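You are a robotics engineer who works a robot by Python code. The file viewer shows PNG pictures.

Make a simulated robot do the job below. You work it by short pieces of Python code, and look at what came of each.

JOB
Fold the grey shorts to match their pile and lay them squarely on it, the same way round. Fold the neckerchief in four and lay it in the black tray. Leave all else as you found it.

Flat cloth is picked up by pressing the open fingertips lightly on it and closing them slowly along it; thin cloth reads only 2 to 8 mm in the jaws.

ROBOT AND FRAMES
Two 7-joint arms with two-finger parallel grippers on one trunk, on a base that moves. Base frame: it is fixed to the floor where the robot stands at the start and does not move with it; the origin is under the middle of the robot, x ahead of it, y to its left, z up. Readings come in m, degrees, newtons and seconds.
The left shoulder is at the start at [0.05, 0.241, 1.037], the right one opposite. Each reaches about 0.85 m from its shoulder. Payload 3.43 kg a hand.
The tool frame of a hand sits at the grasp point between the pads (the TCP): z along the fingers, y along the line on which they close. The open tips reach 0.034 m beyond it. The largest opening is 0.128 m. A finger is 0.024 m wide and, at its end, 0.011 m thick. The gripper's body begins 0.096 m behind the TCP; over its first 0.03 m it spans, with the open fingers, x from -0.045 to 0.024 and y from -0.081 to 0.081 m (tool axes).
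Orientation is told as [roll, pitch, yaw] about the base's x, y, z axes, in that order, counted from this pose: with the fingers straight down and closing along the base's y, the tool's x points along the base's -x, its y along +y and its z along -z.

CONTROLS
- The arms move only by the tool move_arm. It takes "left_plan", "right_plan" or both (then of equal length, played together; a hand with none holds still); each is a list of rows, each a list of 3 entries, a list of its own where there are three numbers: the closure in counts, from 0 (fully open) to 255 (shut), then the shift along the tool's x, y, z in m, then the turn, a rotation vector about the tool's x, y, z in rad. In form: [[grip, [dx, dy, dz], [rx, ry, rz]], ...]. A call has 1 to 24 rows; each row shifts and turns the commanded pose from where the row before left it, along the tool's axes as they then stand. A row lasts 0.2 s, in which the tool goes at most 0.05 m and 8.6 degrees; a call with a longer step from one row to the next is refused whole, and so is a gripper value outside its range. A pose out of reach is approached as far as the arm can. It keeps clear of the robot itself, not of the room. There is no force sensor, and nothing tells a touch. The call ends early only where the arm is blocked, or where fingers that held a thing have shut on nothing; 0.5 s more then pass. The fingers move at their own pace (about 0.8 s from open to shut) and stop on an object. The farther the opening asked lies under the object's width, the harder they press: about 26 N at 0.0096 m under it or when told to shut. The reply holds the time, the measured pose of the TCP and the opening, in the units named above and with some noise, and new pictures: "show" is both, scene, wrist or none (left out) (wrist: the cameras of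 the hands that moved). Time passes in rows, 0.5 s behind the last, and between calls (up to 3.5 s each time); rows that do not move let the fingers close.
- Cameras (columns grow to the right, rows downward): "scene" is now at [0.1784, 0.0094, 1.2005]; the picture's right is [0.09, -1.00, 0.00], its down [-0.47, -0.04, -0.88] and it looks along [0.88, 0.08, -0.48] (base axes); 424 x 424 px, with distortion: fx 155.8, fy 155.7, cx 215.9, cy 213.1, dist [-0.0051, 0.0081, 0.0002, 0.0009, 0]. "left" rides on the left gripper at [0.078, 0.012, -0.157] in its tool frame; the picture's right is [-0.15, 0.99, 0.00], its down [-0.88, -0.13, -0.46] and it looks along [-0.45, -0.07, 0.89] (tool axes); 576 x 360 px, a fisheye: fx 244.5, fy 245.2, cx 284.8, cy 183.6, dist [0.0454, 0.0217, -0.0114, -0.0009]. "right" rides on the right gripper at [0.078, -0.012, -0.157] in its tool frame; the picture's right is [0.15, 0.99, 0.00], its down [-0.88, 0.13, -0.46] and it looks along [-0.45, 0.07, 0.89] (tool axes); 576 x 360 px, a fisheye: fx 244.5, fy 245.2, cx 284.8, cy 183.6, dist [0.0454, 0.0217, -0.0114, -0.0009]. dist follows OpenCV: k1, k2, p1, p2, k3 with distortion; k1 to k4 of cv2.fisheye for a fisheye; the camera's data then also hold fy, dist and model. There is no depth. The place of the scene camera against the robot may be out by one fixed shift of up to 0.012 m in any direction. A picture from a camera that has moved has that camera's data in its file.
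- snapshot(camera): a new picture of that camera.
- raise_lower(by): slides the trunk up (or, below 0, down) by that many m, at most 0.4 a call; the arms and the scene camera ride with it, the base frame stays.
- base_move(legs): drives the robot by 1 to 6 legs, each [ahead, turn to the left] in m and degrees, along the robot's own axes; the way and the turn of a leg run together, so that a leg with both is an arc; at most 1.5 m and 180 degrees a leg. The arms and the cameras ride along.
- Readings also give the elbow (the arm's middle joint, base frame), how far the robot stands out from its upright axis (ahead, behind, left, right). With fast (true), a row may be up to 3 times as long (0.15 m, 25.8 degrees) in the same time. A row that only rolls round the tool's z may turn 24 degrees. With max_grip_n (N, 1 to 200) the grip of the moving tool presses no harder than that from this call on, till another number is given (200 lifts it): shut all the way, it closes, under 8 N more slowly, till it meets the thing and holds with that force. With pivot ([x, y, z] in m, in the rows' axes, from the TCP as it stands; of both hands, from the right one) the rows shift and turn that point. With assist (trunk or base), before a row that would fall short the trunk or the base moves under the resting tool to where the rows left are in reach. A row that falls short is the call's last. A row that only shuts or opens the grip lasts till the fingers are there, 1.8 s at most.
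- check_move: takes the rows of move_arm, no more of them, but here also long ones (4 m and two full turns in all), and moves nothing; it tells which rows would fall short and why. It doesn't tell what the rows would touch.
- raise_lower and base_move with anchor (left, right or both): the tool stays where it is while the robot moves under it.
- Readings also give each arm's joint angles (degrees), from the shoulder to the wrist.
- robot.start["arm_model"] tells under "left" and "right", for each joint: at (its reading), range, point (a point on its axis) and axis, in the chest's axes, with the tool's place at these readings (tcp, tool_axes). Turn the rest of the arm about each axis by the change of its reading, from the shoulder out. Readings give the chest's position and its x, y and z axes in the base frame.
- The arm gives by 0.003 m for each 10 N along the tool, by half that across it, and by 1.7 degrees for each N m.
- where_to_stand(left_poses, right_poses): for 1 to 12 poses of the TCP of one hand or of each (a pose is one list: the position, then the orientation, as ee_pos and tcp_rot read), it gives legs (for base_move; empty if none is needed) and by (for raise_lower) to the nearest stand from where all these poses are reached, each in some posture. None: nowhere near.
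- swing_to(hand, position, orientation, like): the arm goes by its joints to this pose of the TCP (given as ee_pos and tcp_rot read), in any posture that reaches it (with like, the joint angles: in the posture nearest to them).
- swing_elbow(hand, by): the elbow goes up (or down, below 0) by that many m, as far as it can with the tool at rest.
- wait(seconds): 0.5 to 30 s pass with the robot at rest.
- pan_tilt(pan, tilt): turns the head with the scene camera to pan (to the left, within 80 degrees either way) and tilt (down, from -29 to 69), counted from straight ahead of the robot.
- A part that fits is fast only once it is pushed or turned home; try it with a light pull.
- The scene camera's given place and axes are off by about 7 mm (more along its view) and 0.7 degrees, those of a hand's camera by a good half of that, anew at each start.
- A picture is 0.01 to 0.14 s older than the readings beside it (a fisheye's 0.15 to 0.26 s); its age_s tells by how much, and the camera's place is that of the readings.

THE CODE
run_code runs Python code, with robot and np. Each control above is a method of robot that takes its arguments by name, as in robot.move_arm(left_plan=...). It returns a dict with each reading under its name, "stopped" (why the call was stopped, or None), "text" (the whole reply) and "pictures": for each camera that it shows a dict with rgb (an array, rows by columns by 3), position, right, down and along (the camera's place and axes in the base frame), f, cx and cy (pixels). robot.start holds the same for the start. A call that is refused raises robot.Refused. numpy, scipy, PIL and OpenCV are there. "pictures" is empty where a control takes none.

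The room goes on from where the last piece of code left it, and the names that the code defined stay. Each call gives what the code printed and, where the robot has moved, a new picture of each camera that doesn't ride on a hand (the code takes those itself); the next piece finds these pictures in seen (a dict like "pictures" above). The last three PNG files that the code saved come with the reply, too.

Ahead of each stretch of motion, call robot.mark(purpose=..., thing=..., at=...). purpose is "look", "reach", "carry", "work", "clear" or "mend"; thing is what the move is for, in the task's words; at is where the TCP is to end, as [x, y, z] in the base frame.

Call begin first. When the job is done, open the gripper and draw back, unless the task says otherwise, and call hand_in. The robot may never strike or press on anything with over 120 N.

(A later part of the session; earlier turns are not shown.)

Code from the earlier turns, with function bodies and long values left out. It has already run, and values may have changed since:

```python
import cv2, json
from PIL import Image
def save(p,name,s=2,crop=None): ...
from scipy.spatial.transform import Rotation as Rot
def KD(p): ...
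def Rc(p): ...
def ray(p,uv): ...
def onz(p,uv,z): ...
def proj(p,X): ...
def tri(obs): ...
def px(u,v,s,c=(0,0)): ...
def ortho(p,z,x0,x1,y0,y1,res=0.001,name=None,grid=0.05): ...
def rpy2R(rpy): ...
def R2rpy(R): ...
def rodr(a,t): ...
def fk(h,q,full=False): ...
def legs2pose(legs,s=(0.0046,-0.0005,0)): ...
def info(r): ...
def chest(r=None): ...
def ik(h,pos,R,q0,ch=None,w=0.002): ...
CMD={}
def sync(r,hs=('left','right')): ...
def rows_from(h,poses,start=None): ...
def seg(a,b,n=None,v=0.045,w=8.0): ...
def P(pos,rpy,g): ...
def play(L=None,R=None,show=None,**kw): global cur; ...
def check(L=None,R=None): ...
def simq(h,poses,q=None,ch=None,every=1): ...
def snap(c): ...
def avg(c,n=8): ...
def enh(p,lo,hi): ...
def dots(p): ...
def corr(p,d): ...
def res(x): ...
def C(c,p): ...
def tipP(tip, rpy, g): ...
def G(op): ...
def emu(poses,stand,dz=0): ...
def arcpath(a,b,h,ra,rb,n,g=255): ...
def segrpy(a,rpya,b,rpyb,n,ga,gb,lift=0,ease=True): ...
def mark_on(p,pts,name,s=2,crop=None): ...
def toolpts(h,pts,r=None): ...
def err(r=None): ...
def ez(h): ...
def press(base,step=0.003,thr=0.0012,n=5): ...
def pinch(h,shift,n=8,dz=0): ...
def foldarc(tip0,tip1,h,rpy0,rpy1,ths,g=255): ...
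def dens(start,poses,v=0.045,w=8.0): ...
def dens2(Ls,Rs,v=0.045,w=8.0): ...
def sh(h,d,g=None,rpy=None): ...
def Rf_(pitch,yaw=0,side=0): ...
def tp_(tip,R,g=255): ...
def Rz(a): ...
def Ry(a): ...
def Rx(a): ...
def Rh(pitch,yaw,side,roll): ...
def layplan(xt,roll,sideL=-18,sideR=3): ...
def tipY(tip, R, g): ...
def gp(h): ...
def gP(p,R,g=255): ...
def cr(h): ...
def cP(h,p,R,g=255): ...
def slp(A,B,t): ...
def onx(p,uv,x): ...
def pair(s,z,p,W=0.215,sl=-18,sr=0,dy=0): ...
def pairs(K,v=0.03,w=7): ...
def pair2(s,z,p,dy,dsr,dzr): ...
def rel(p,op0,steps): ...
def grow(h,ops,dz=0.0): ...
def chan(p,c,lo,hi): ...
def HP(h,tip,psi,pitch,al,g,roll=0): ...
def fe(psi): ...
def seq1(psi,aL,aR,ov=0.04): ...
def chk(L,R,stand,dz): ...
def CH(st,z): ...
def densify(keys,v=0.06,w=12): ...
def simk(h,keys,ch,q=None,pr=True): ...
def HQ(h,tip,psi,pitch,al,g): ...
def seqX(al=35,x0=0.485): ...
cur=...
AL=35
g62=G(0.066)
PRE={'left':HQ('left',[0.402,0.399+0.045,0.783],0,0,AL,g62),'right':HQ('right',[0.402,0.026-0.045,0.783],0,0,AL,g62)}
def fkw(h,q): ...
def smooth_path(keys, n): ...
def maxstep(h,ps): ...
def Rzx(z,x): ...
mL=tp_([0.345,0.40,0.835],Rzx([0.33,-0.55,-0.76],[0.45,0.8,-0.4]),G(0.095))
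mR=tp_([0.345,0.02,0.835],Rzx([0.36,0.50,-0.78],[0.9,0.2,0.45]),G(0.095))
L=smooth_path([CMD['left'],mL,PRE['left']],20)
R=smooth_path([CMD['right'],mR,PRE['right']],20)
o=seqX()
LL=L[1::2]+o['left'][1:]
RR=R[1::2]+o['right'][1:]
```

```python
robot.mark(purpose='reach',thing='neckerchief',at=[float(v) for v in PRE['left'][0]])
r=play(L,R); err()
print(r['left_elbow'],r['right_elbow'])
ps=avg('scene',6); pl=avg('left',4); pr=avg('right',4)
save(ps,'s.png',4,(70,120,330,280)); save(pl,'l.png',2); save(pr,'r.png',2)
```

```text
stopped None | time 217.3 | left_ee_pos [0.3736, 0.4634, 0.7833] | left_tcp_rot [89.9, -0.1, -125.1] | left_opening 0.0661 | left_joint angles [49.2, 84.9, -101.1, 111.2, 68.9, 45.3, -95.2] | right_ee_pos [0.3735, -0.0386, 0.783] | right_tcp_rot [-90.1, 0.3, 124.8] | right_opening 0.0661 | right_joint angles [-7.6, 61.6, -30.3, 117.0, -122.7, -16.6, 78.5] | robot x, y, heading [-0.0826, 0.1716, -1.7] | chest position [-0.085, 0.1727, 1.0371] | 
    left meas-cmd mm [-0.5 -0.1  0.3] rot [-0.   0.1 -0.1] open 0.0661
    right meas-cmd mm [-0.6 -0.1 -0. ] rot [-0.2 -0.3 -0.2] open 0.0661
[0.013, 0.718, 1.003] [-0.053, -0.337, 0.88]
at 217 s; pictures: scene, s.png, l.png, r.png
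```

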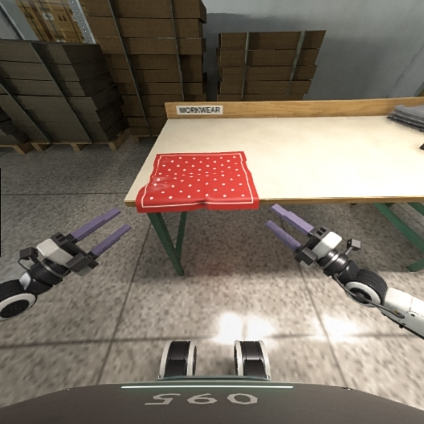

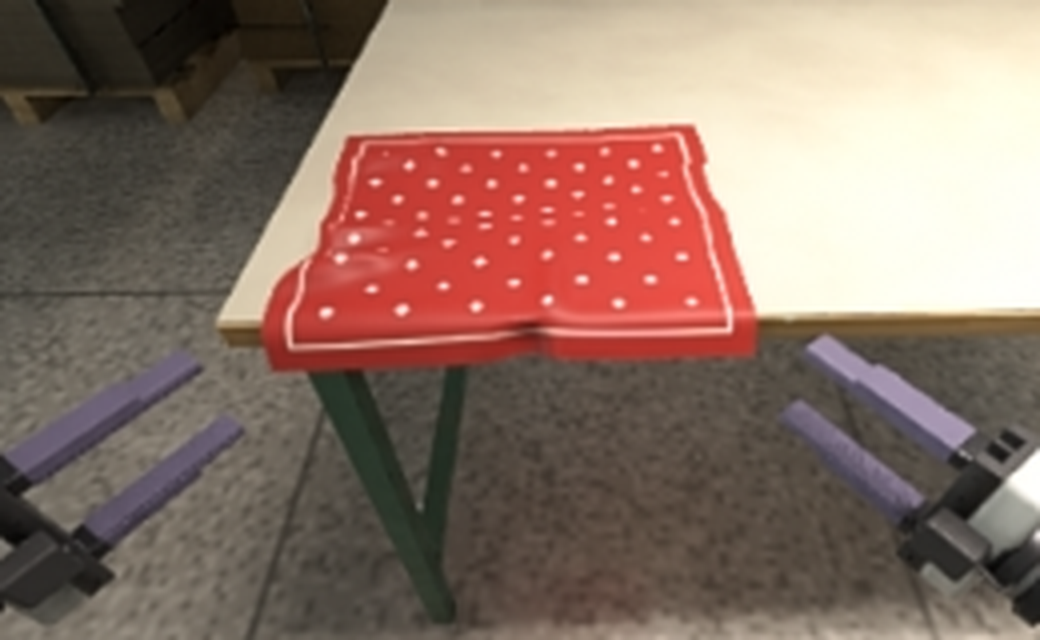

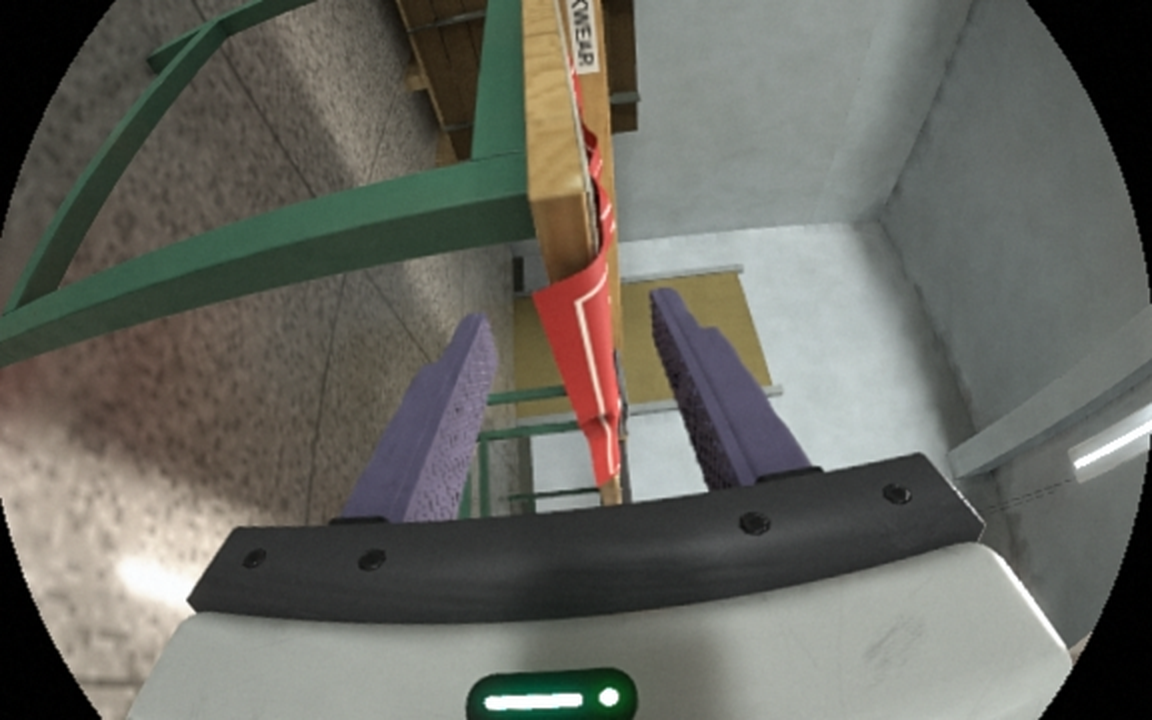

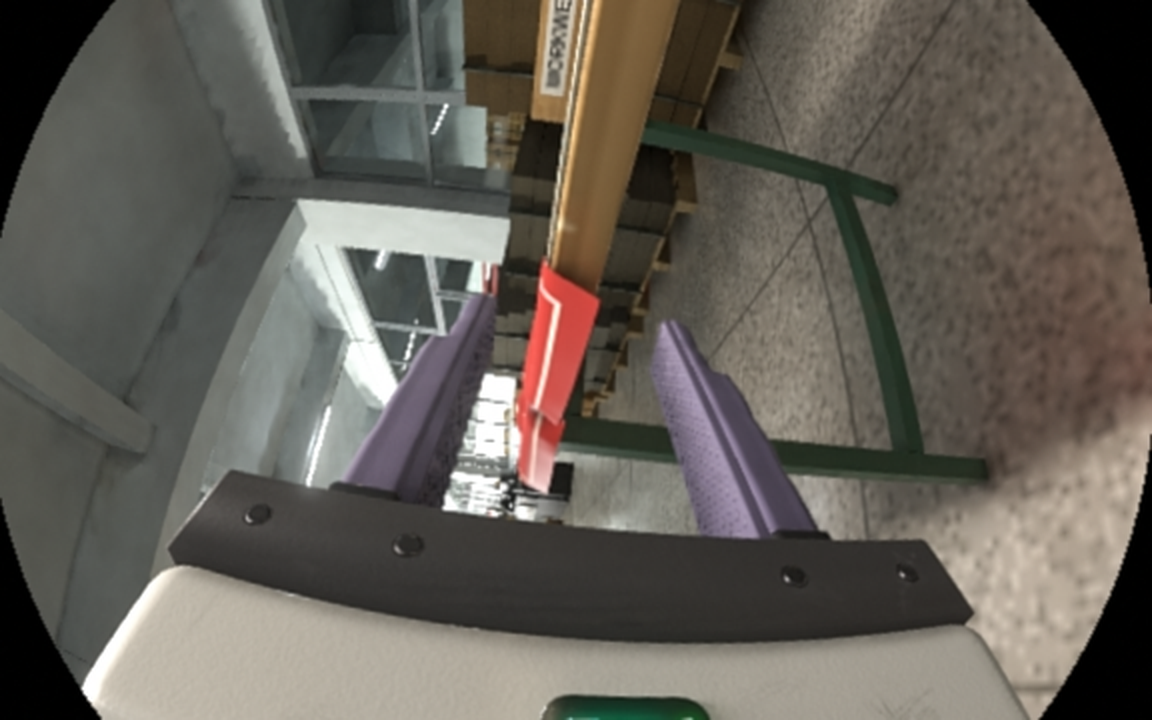

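```python
pc=C('scene',ps);cr=(70,120)
print('L corner',tri([(pl,px(533,293,2)),(pc,px(271,371,4,cr))]))
print('L white',tri([(pl,px(577,302,2)),(pc,px(291,349,4,cr))]))
print('table corner top',tri([(pl,px(588,192,2)),(pc,px(217,322,4,cr))]))
print('table corner bottom',tri([(pl,px(532,199,2)),(pc,px(229,346,4,cr))]))
print('R corner',tri([(pr,px(599,299,2)),(pc,px(755,356,4,cr))]))
print('R white',tri([(pr,px(558,308,2)),(pc,px(731,330,4,cr))]))
print('R edge',tri([(pr,px(547,262,2)),(pc,px(757,317,4,cr))]))
def ony(p,uv,y):
    d=ray(p,uv); o=np.array(p['position']); return (o+d*((y-o[1])/d[:,1])[:,None]).round(4)
print('L side profile',ony(pl,[px(*a,2) for a in [(533,293),(560,280),(585,268),(600,253),(603,225)]],0.421))
print('R side profile',ony(pr,[px(*a,2) for a in [(599,299),(575,283),(555,272),(545,262)]],0.006))
print('table corner by y',ony(pl,[px(588,192,2),px(532,199,2)],0.4615))
```

```text
L corner (array([0.442 , 0.4208, 0.7663]), [0.0036, 0.0036])
L white (array([0.4482, 0.3985, 0.7867]), [0.0032, 0.0032])
table corner top (array([0.4677, 0.4595, 0.801 ]), [0.0036, 0.0036])
table corner bottom (array([0.4665, 0.4612, 0.7739]), [0.0031, 0.0031])
R corner (array([0.4425, 0.0098, 0.7706]), [0.0028, 0.0028])
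R white (array([0.4512, 0.0333, 0.7917]), [0.0046, 0.0046])
R edge (array([0.4615, 0.0099, 0.7995]), [0.0021, 0.0021])
L side profile [[0.4389 0.421  0.7638]
 [0.4447 0.421  0.7781]
 [0.4502 0.421  0.7915]
 [0.459  0.421  0.8003]
 [0.4789 0.421  0.8043]]
R side profile [[0.4372 0.006  0.7692]
 [0.4451 0.006  0.7822]
 [0.4504 0.006  0.7931]
 [0.4561 0.006  0.799 ]]
table corner by y [[0.4624 0.4615 0.7981]
 [0.4633 0.4615 0.7717]]
at 217 s; pictures: none, as the robot has not moved
```

```python
def LP(h,T,o,psi,pitch,al,g=None):
    p,R,_=HQ(h,T,psi,pitch,al,0); n=R[:,1]*np.sign(R[2,1])
    return [p+0.5*o*n,R,G(o) if g is None else g]
T0={'left':[0.4505,0.406,0.755],'right':[0.4465,0.022,0.758]}
T1={'left':[0.4505,0.398,0.791],'right':[0.4465,0.027,0.791]}
S={}
for h in ('left','right'):
    a=LP(h,T0[h],0.056,0,-12,AL);b=LP(h,T1[h],0.056,0,-12,AL)
    S[h]=seg(CMD[h],a,4)+[a]+seg(a,b,5)
c=check(S['left'],S['right'])
if 'every row' in c['text']:
    robot.mark(purpose='reach',thing='neckerchief',at=[float(v) for v in S['left'][-1][0]])
    r=play(S['left'],S['right']); err()
    ps=avg('scene',4); pl=avg('left',4); pr=avg('right',4)
    save(ps,'s.png',5,(100,140,300,250)); save(pl,'l.png',4,(170,60,410,280)); save(pr,'r.png',4,(170,60,410,280))
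```

```text
every row is in reach
stopped None | time 219.9 | left_ee_pos [0.4165, 0.4173, 0.8125] | left_tcp_rot [99.8, 7.0, -124.3] | left_opening 0.0559 | left_joint angles [51.9, 74.4, -99.7, 107.5, 74.9, 50.1, -108.0] | right_ee_pos [0.4134, 0.0081, 0.8131] | right_tcp_rot [-99.9, 6.6, 124.2] | right_opening 0.0562 | right_joint angles [4.4, 49.7, -36.8, 111.0, -129.3, -17.9, 73.9] | robot x, y, heading [-0.0826, 0.1716, -1.7] | chest position [-0.085, 0.1727, 1.0368] | 
    left meas-cmd mm [-0.9 -0.2 -0.1] rot [ 0.2 -0.   0.1] open 0.0559
    right meas-cmd mm [-0.   0.6  0.5] rot [ 0.2  0.1 -0.2] open 0.0562
at 220 s; pictures: scene, s.png, l.png, r.png
```

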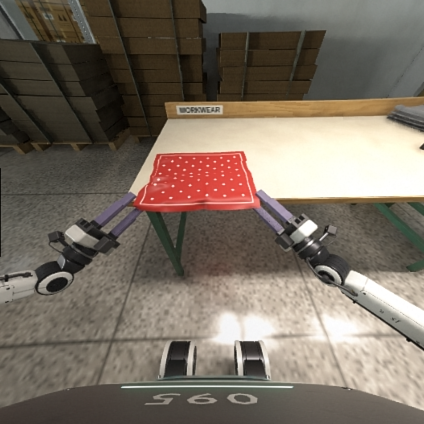

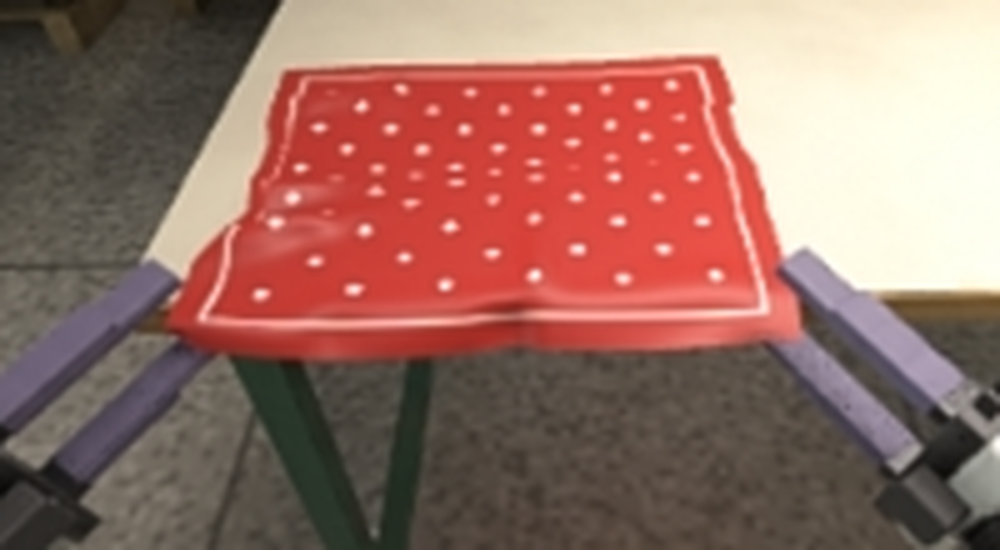

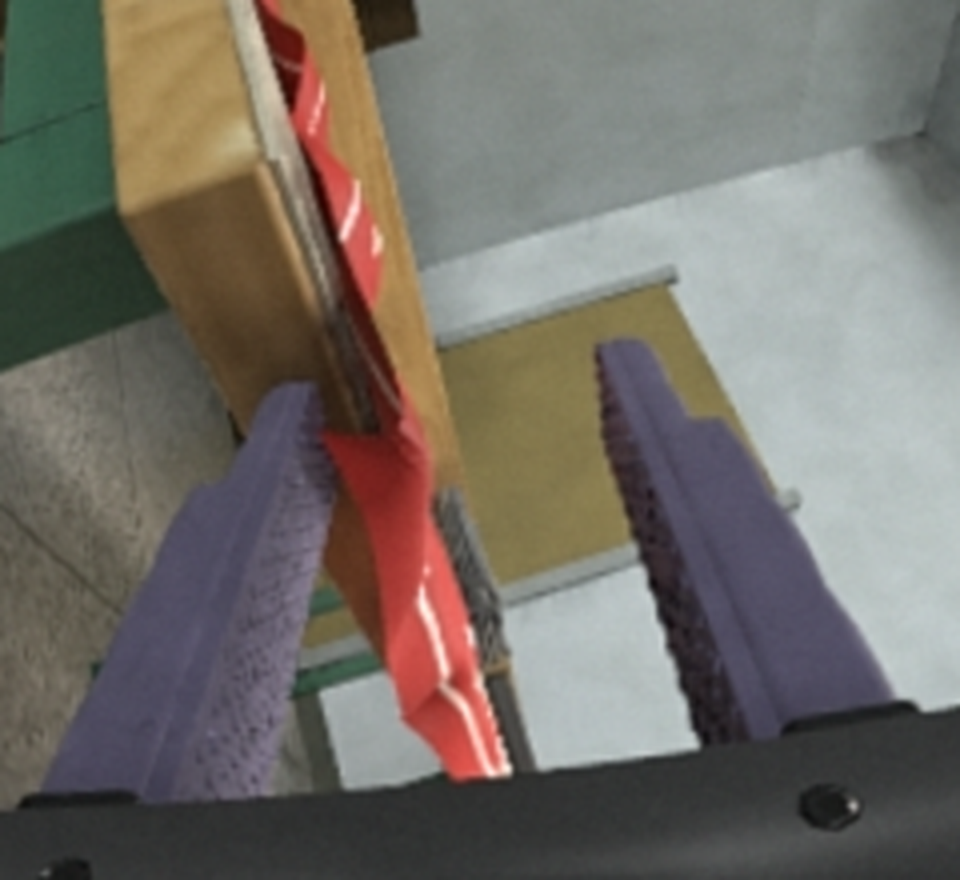

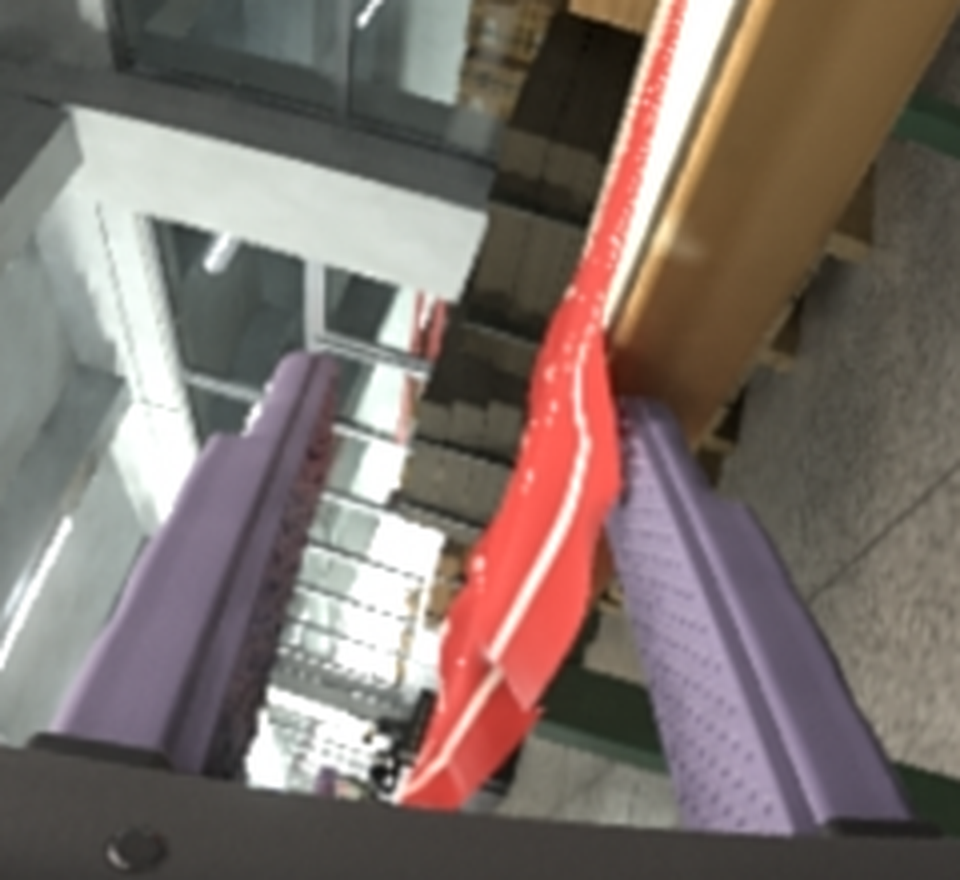

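```python
ps=avg('scene',12); pl=avg('left',10); pr=avg('right',10); pc=C('scene',ps)
def padpts(h):
    p=np.array(cur[h+'_ee_pos']);R=rpy2R(cur[h+'_tcp_rot']);o=cur[h+'_opening'];s=-np.sign(R[2,1])
    return [p+R@np.array([x,s*o/2,z]) for x in (-0.012,0.012) for z in (0.034,0.024,0.014,0.004)]
mark_on(enh(pl,0,220),padpts('left'),'l.png',9,(215,125,315,245)); mark_on(pr,padpts('right'),'r.png',9,(270,120,370,240))
im1=cv2.resize(ps['rgb'][180:230,118:168],None,fx=14,fy=14,interpolation=cv2.INTER_CUBIC);im2=cv2.resize(ps['rgb'][180:230,230:280],None,fx=14,fy=14,interpolation=cv2.INTER_CUBIC)
Image.fromarray(np.hstack([im1,im2])).save('s.png')
```

```text
at 220 s; pictures: l.png, r.png, s.png
```

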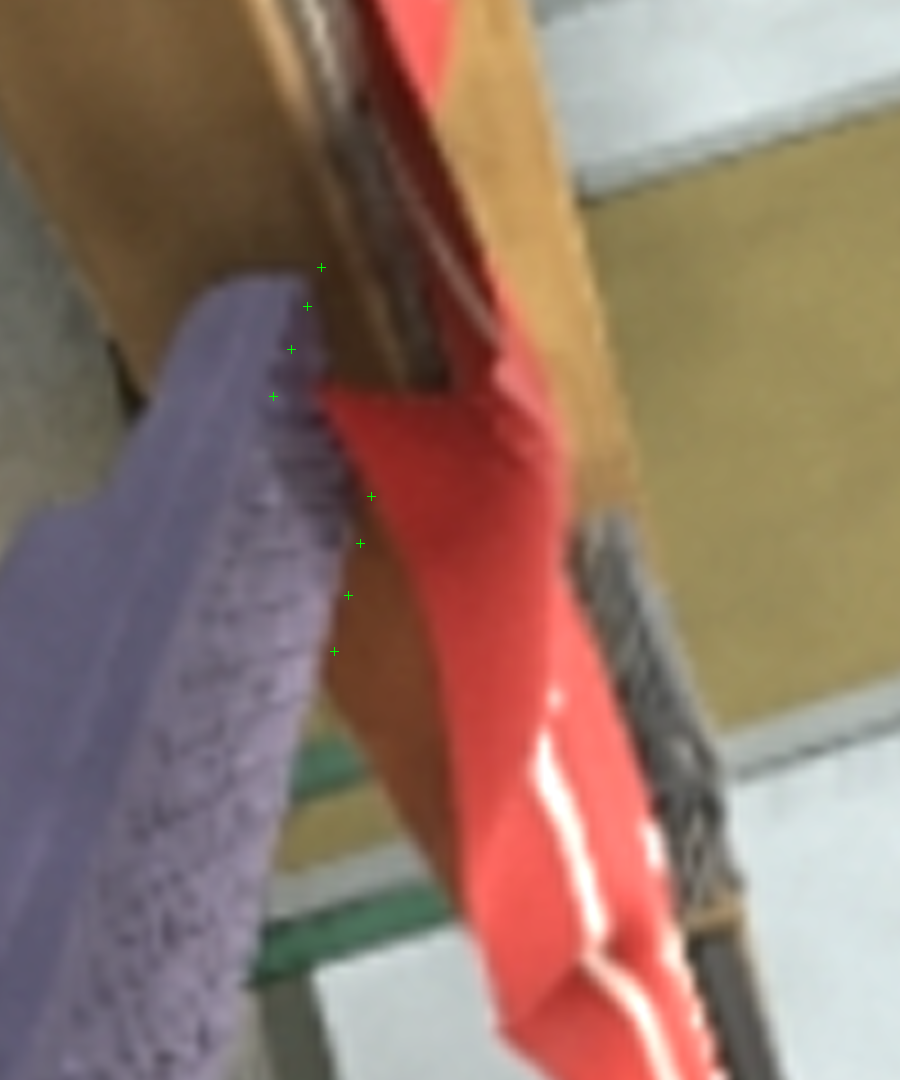

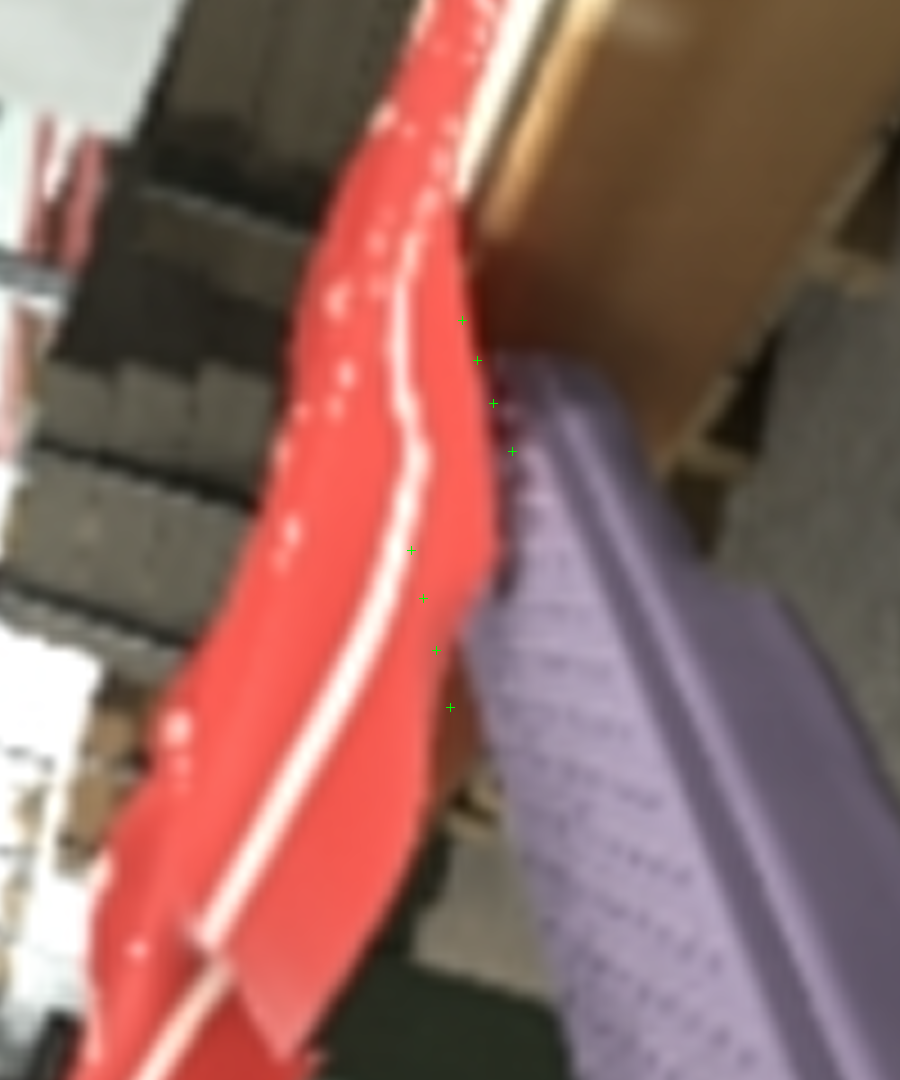

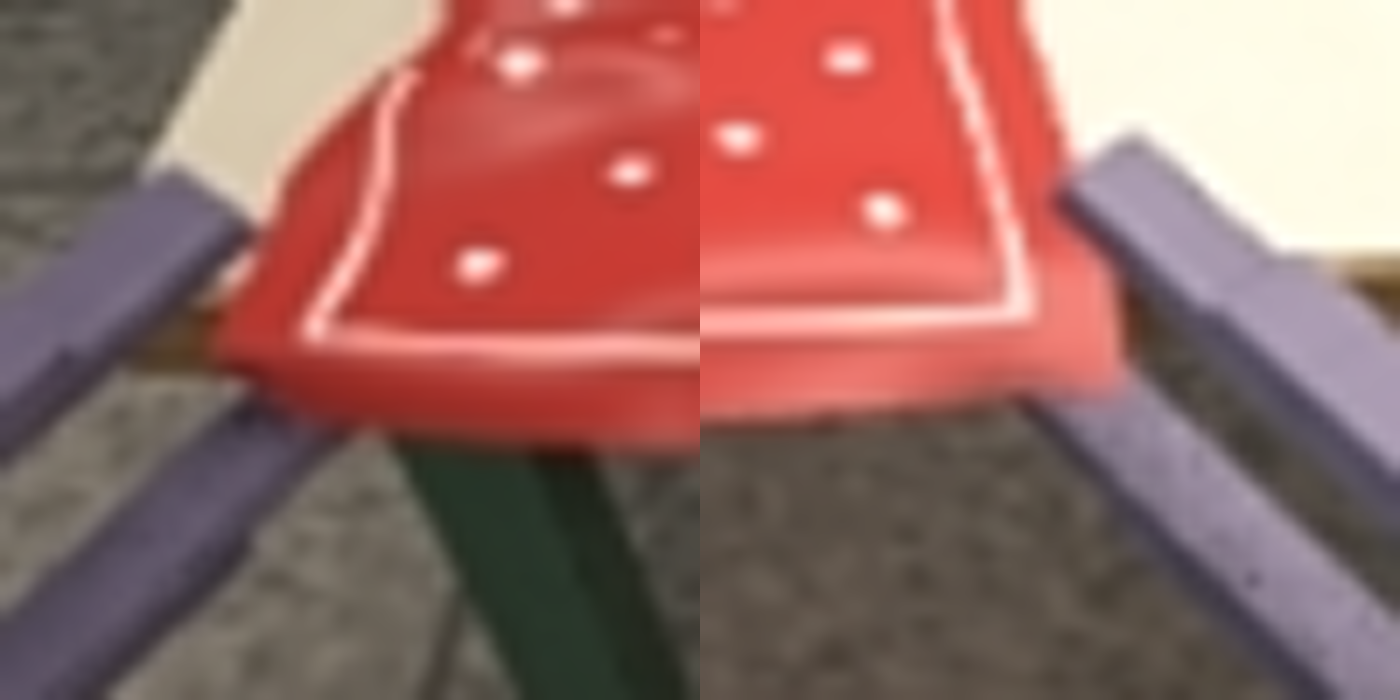

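```python
robot.mark(purpose='reach',thing='neckerchief',at=[0.395,0.433,0.812])
ax=np.array([np.cos(np.radians(35)),-np.sin(np.radians(35)),0])
TL=np.array(T1['left'])-0.027*ax+[0,0,0.001]
L=seg(CMD['left'],LP('left',TL,0.056,0,-12,AL),6);L+= [L[-1]]
R=[LP('right',np.array([0.4465,0.027,0.791+0.0085*t]),0.056*(1-t),0,-12,AL) for t in np.arange(1,7)/6];R+=[R[-1]]
r=play(L,R); err()
ps=avg('scene',8); pl=avg('left',6); pr=avg('right',6)
def zooms():
    save(enh(pl,0,220),'l.png',7,(205,115,345,255)); save(pr,'r.png',7,(230,110,370,250))
    u=proj(C('scene',ps),[gp('left'),gp('right')]).round().astype(int)
    ims=[cv2.resize(ps['rgb'][b-25:b+25,a-25:a+25],None,fx=13,fy=13,interpolation=cv2.INTER_CUBIC) for a,b in u]
    Image.fromarray(np.hstack(ims)).save('s.png')
zooms()
```

```text
stopped None | time 222.2 | left_ee_pos [0.3954, 0.4331, 0.8127] | left_tcp_rot [99.8, 7.0, -124.3] | left_opening 0.0559 | left_joint angles [50.3, 78.1, -100.5, 109.2, 72.1, 52.5, -106.3] | right_ee_pos [0.4191, 0.0078, 0.7944] | right_tcp_rot [-99.7, 7.0, 124.3] | right_opening 0.0015 | right_joint angles [6.2, 48.7, -39.7, 106.9, -132.7, -20.5, 76.5] | robot x, y, heading [-0.0826, 0.1716, -1.7] | chest position [-0.0849, 0.1727, 1.0371] | 
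    left meas-cmd mm [ 0.1  0.1 -0.9] rot [ 0.2 -0.   0.1] open 0.0559
    right meas-cmd mm [-0.2  0.3  0.7] rot [-0.2  0.1 -0.1] open 0.0015
at 222 s; pictures: scene, l.png, r.png, s.png
```

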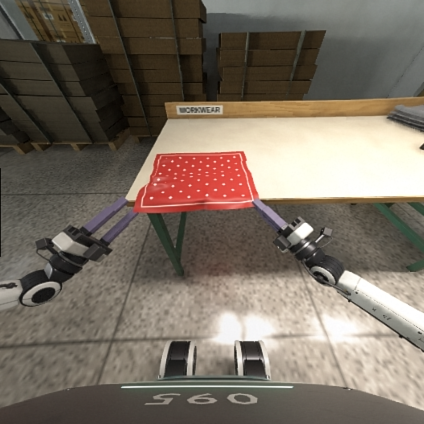

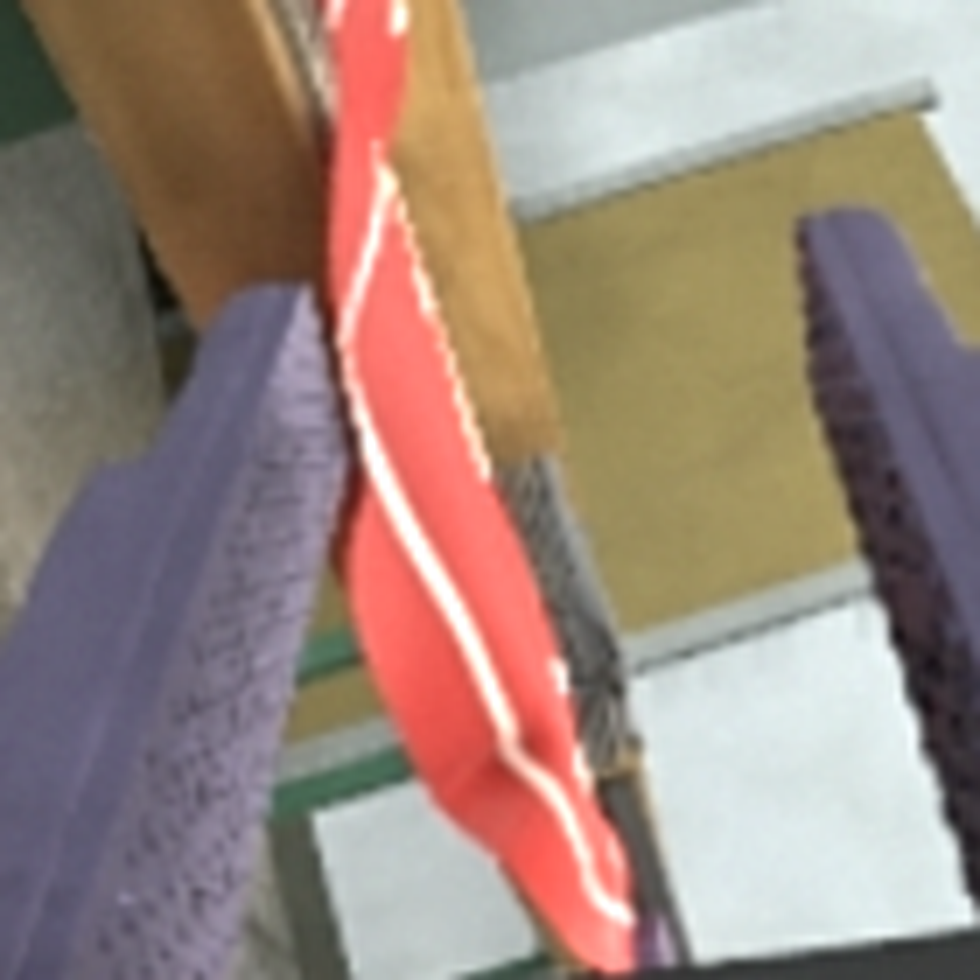

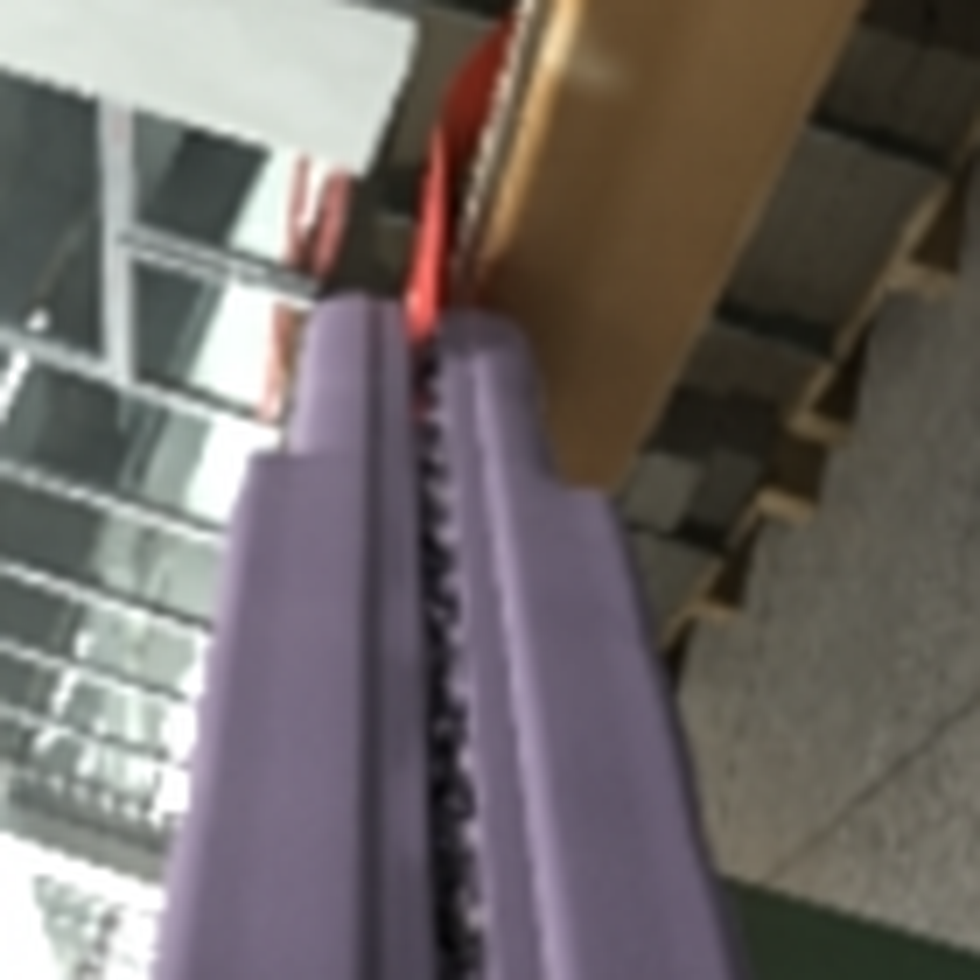

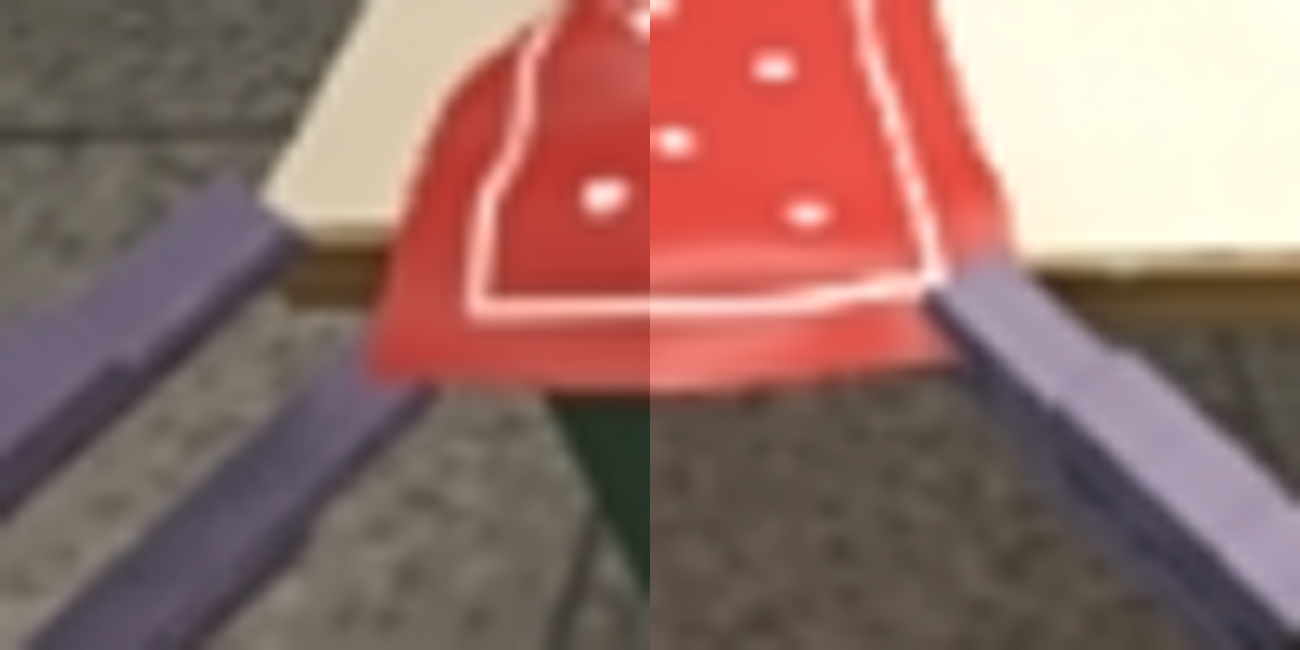

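```python
TL1=TL+[0.003,-0.002,0.009]; TL2=np.array([0.4505,0.3975,0.802])
a=LP('left',TL1,0.05,0,-12,AL);b=LP('left',TL2,0.03,0,-12,AL)
L=seg(CMD['left'],a,2)+seg(a,b,4)+[LP('left',TL2+[0,0,-0.001*t],0.03*(1-t),0,-12,AL) for t in np.arange(1,4)/3]
L+=[L[-1]]
robot.mark(purpose='reach',thing='neckerchief',at=[float(v) for v in L[-1][0]])
r=play(L,None); err()
ps=avg('scene',8); pl=avg('left',6); pr=avg('right',2); zooms()
```

```text
stopped None | time 224.5 | left_ee_pos [0.4234, 0.417, 0.7948] | left_tcp_rot [100.0, 7.0, -124.4] | left_opening 0.0 | left_joint angles [49.8, 71.3, -98.9, 103.1, 73.4, 51.8, -106.5] | right_ee_pos [0.419, 0.0078, 0.7944] | right_tcp_rot [-99.7, 7.0, 124.3] | right_opening 0.0015 | right_joint angles [6.2, 48.7, -39.7, 106.9, -132.7, -20.4, 76.5] | robot x, y, heading [-0.0826, 0.1716, -1.7] | chest position [-0.0849, 0.1727, 1.0371] | 
    left meas-cmd mm [ 0.1 -0.  -0.4] rot [ 0.1 -0.2 -0. ] open 0.0
    right meas-cmd mm [-0.3  0.3  0.7] rot [-0.2  0.1 -0.1] open 0.0015
at 225 s; pictures: scene, l.png, r.png, s.png
```

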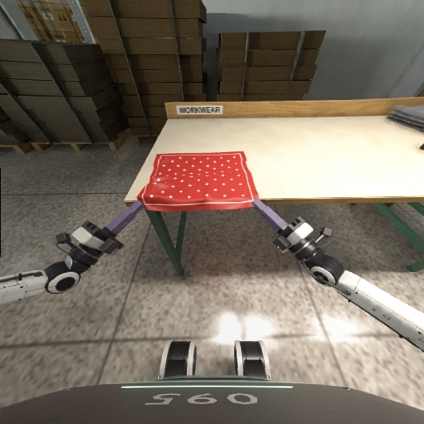

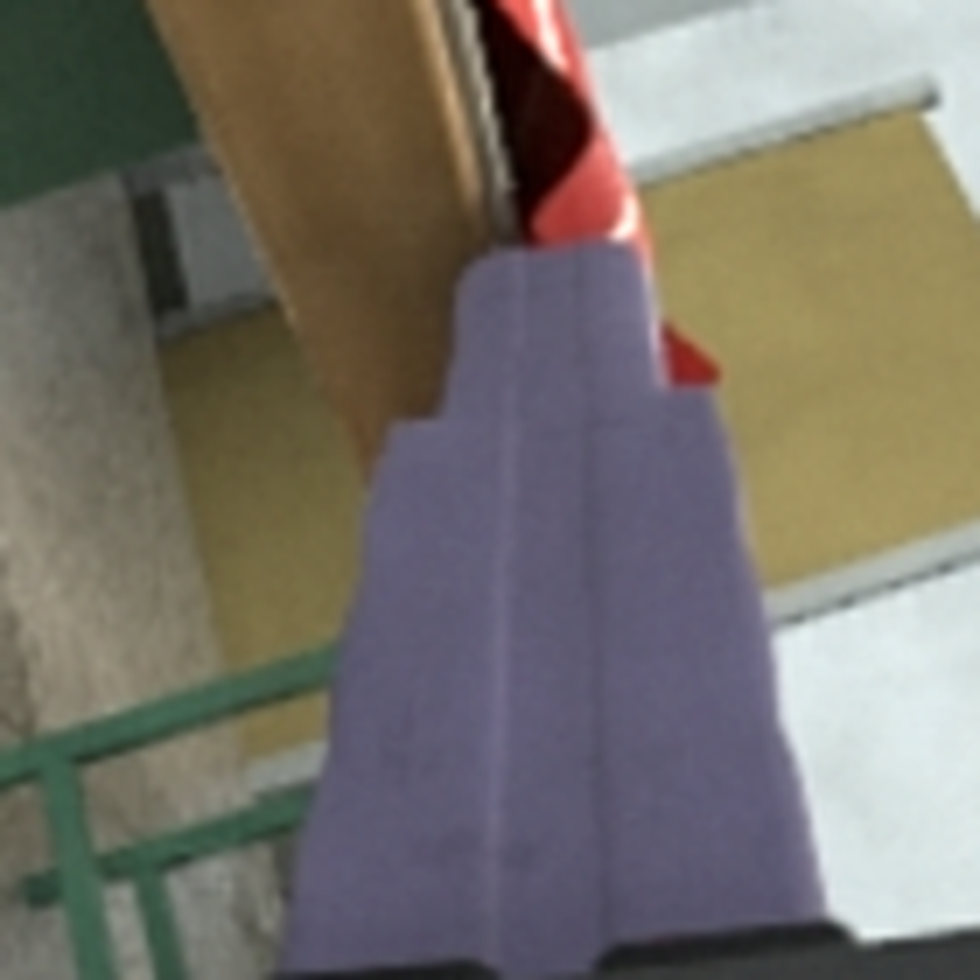

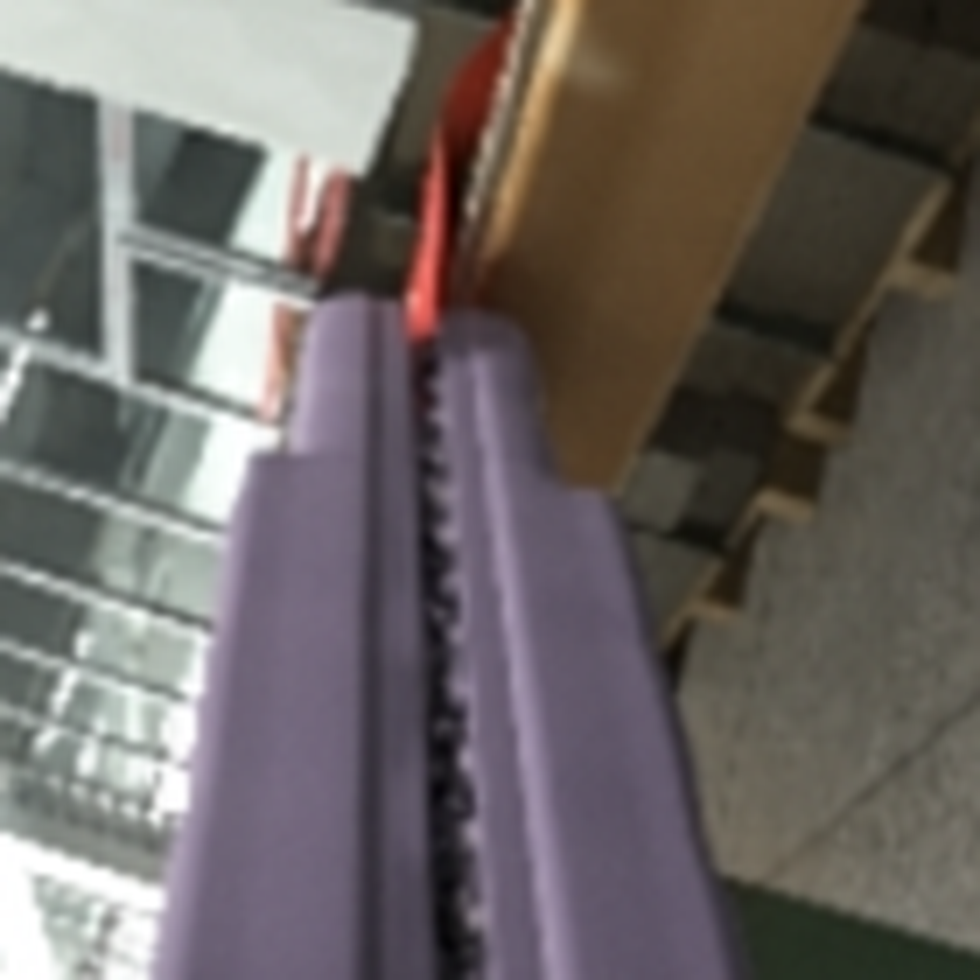

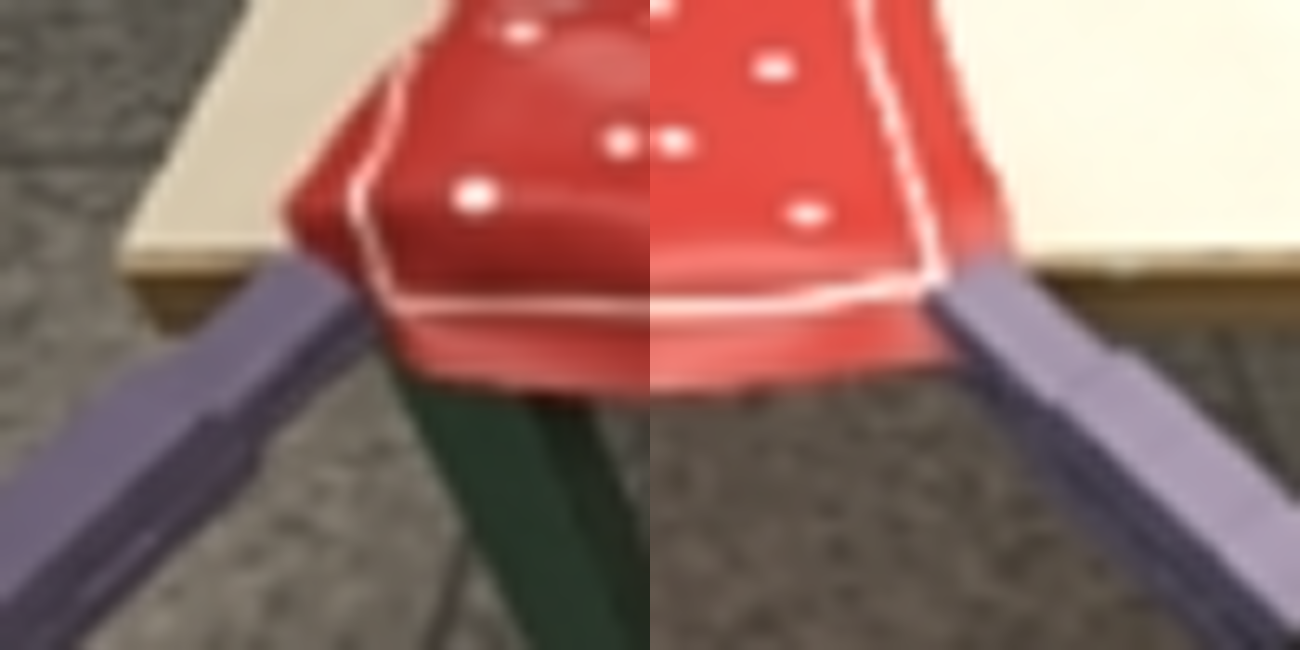

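```python
ps=avg('scene',24); pl=avg('left',8)
save(enh(ps,0,200),'s.png',20,(118,178,172,222)); save(enh(pl,0,220),'l.png',3,(130,0,450,270))
print([robot.snapshot(camera='left').get('left_opening') for _ in range(3)])
```

```text
[None, None, None]
at 225 s; pictures: s.png, l.png
```

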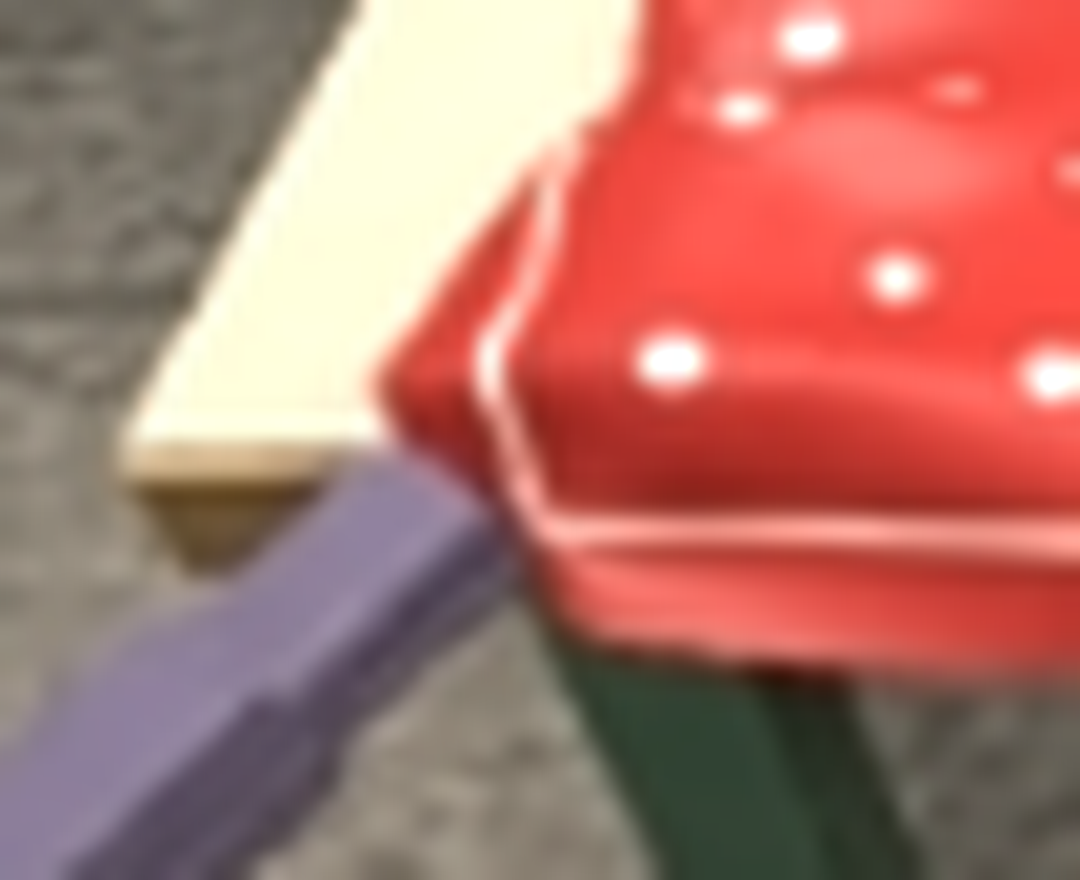

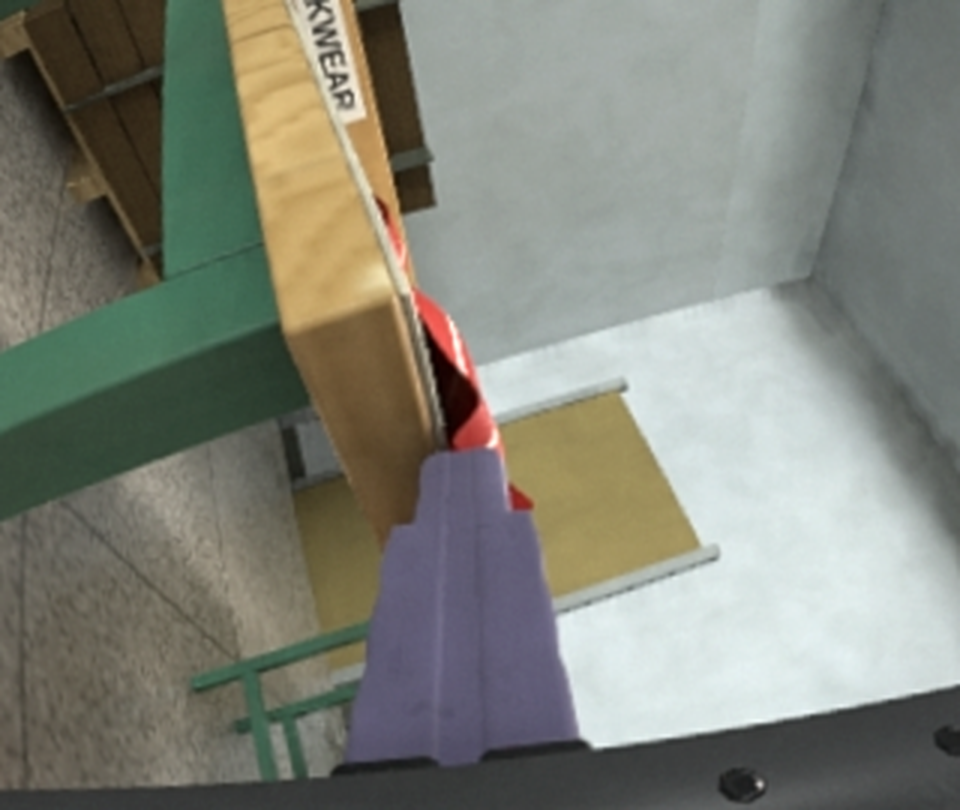

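```python
AL2=45
a=LP('left',[0.425,0.418,0.797],0.02,0,-8,AL+3);b=LP('left',[0.412,0.432,0.752],0.062,0,0,AL2)
L=seg(CMD['left'],a,2)+seg(a,b,3)
robot.mark(purpose='mend',thing='neckerchief',at=[float(v) for v in L[-1][0]])
r=play(L,None); err()
ps=avg('scene',12); pl=avg('left',6)
save(ps,'s.png',12,(105,165,195,235)); save(pl,'l.png',5,(190,70,390,250))
```

```text
stopped None | time 226.0 | left_ee_pos [0.3879, 0.4563, 0.7829] | left_tcp_rot [90.1, -0.3, -135.0] | left_opening 0.0619 | left_joint angles [54.4, 81.6, -101.9, 102.3, 50.5, 46.0, -75.4] | right_ee_pos [0.419, 0.0078, 0.7944] | right_tcp_rot [-99.7, 7.0, 124.3] | right_opening 0.0015 | right_joint angles [6.2, 48.7, -39.7, 106.9, -132.7, -20.5, 76.5] | robot x, y, heading [-0.0826, 0.1716, -1.7] | chest position [-0.0849, 0.1727, 1.0371] | 
    left meas-cmd mm [-0.1  0.3 -0.1] rot [-0.3  0.1  0. ] open 0.0619
    right meas-cmd mm [-0.3  0.3  0.7] rot [-0.2  0.1 -0.1] open 0.0015
at 226 s; pictures: scene, s.png, l.png
```

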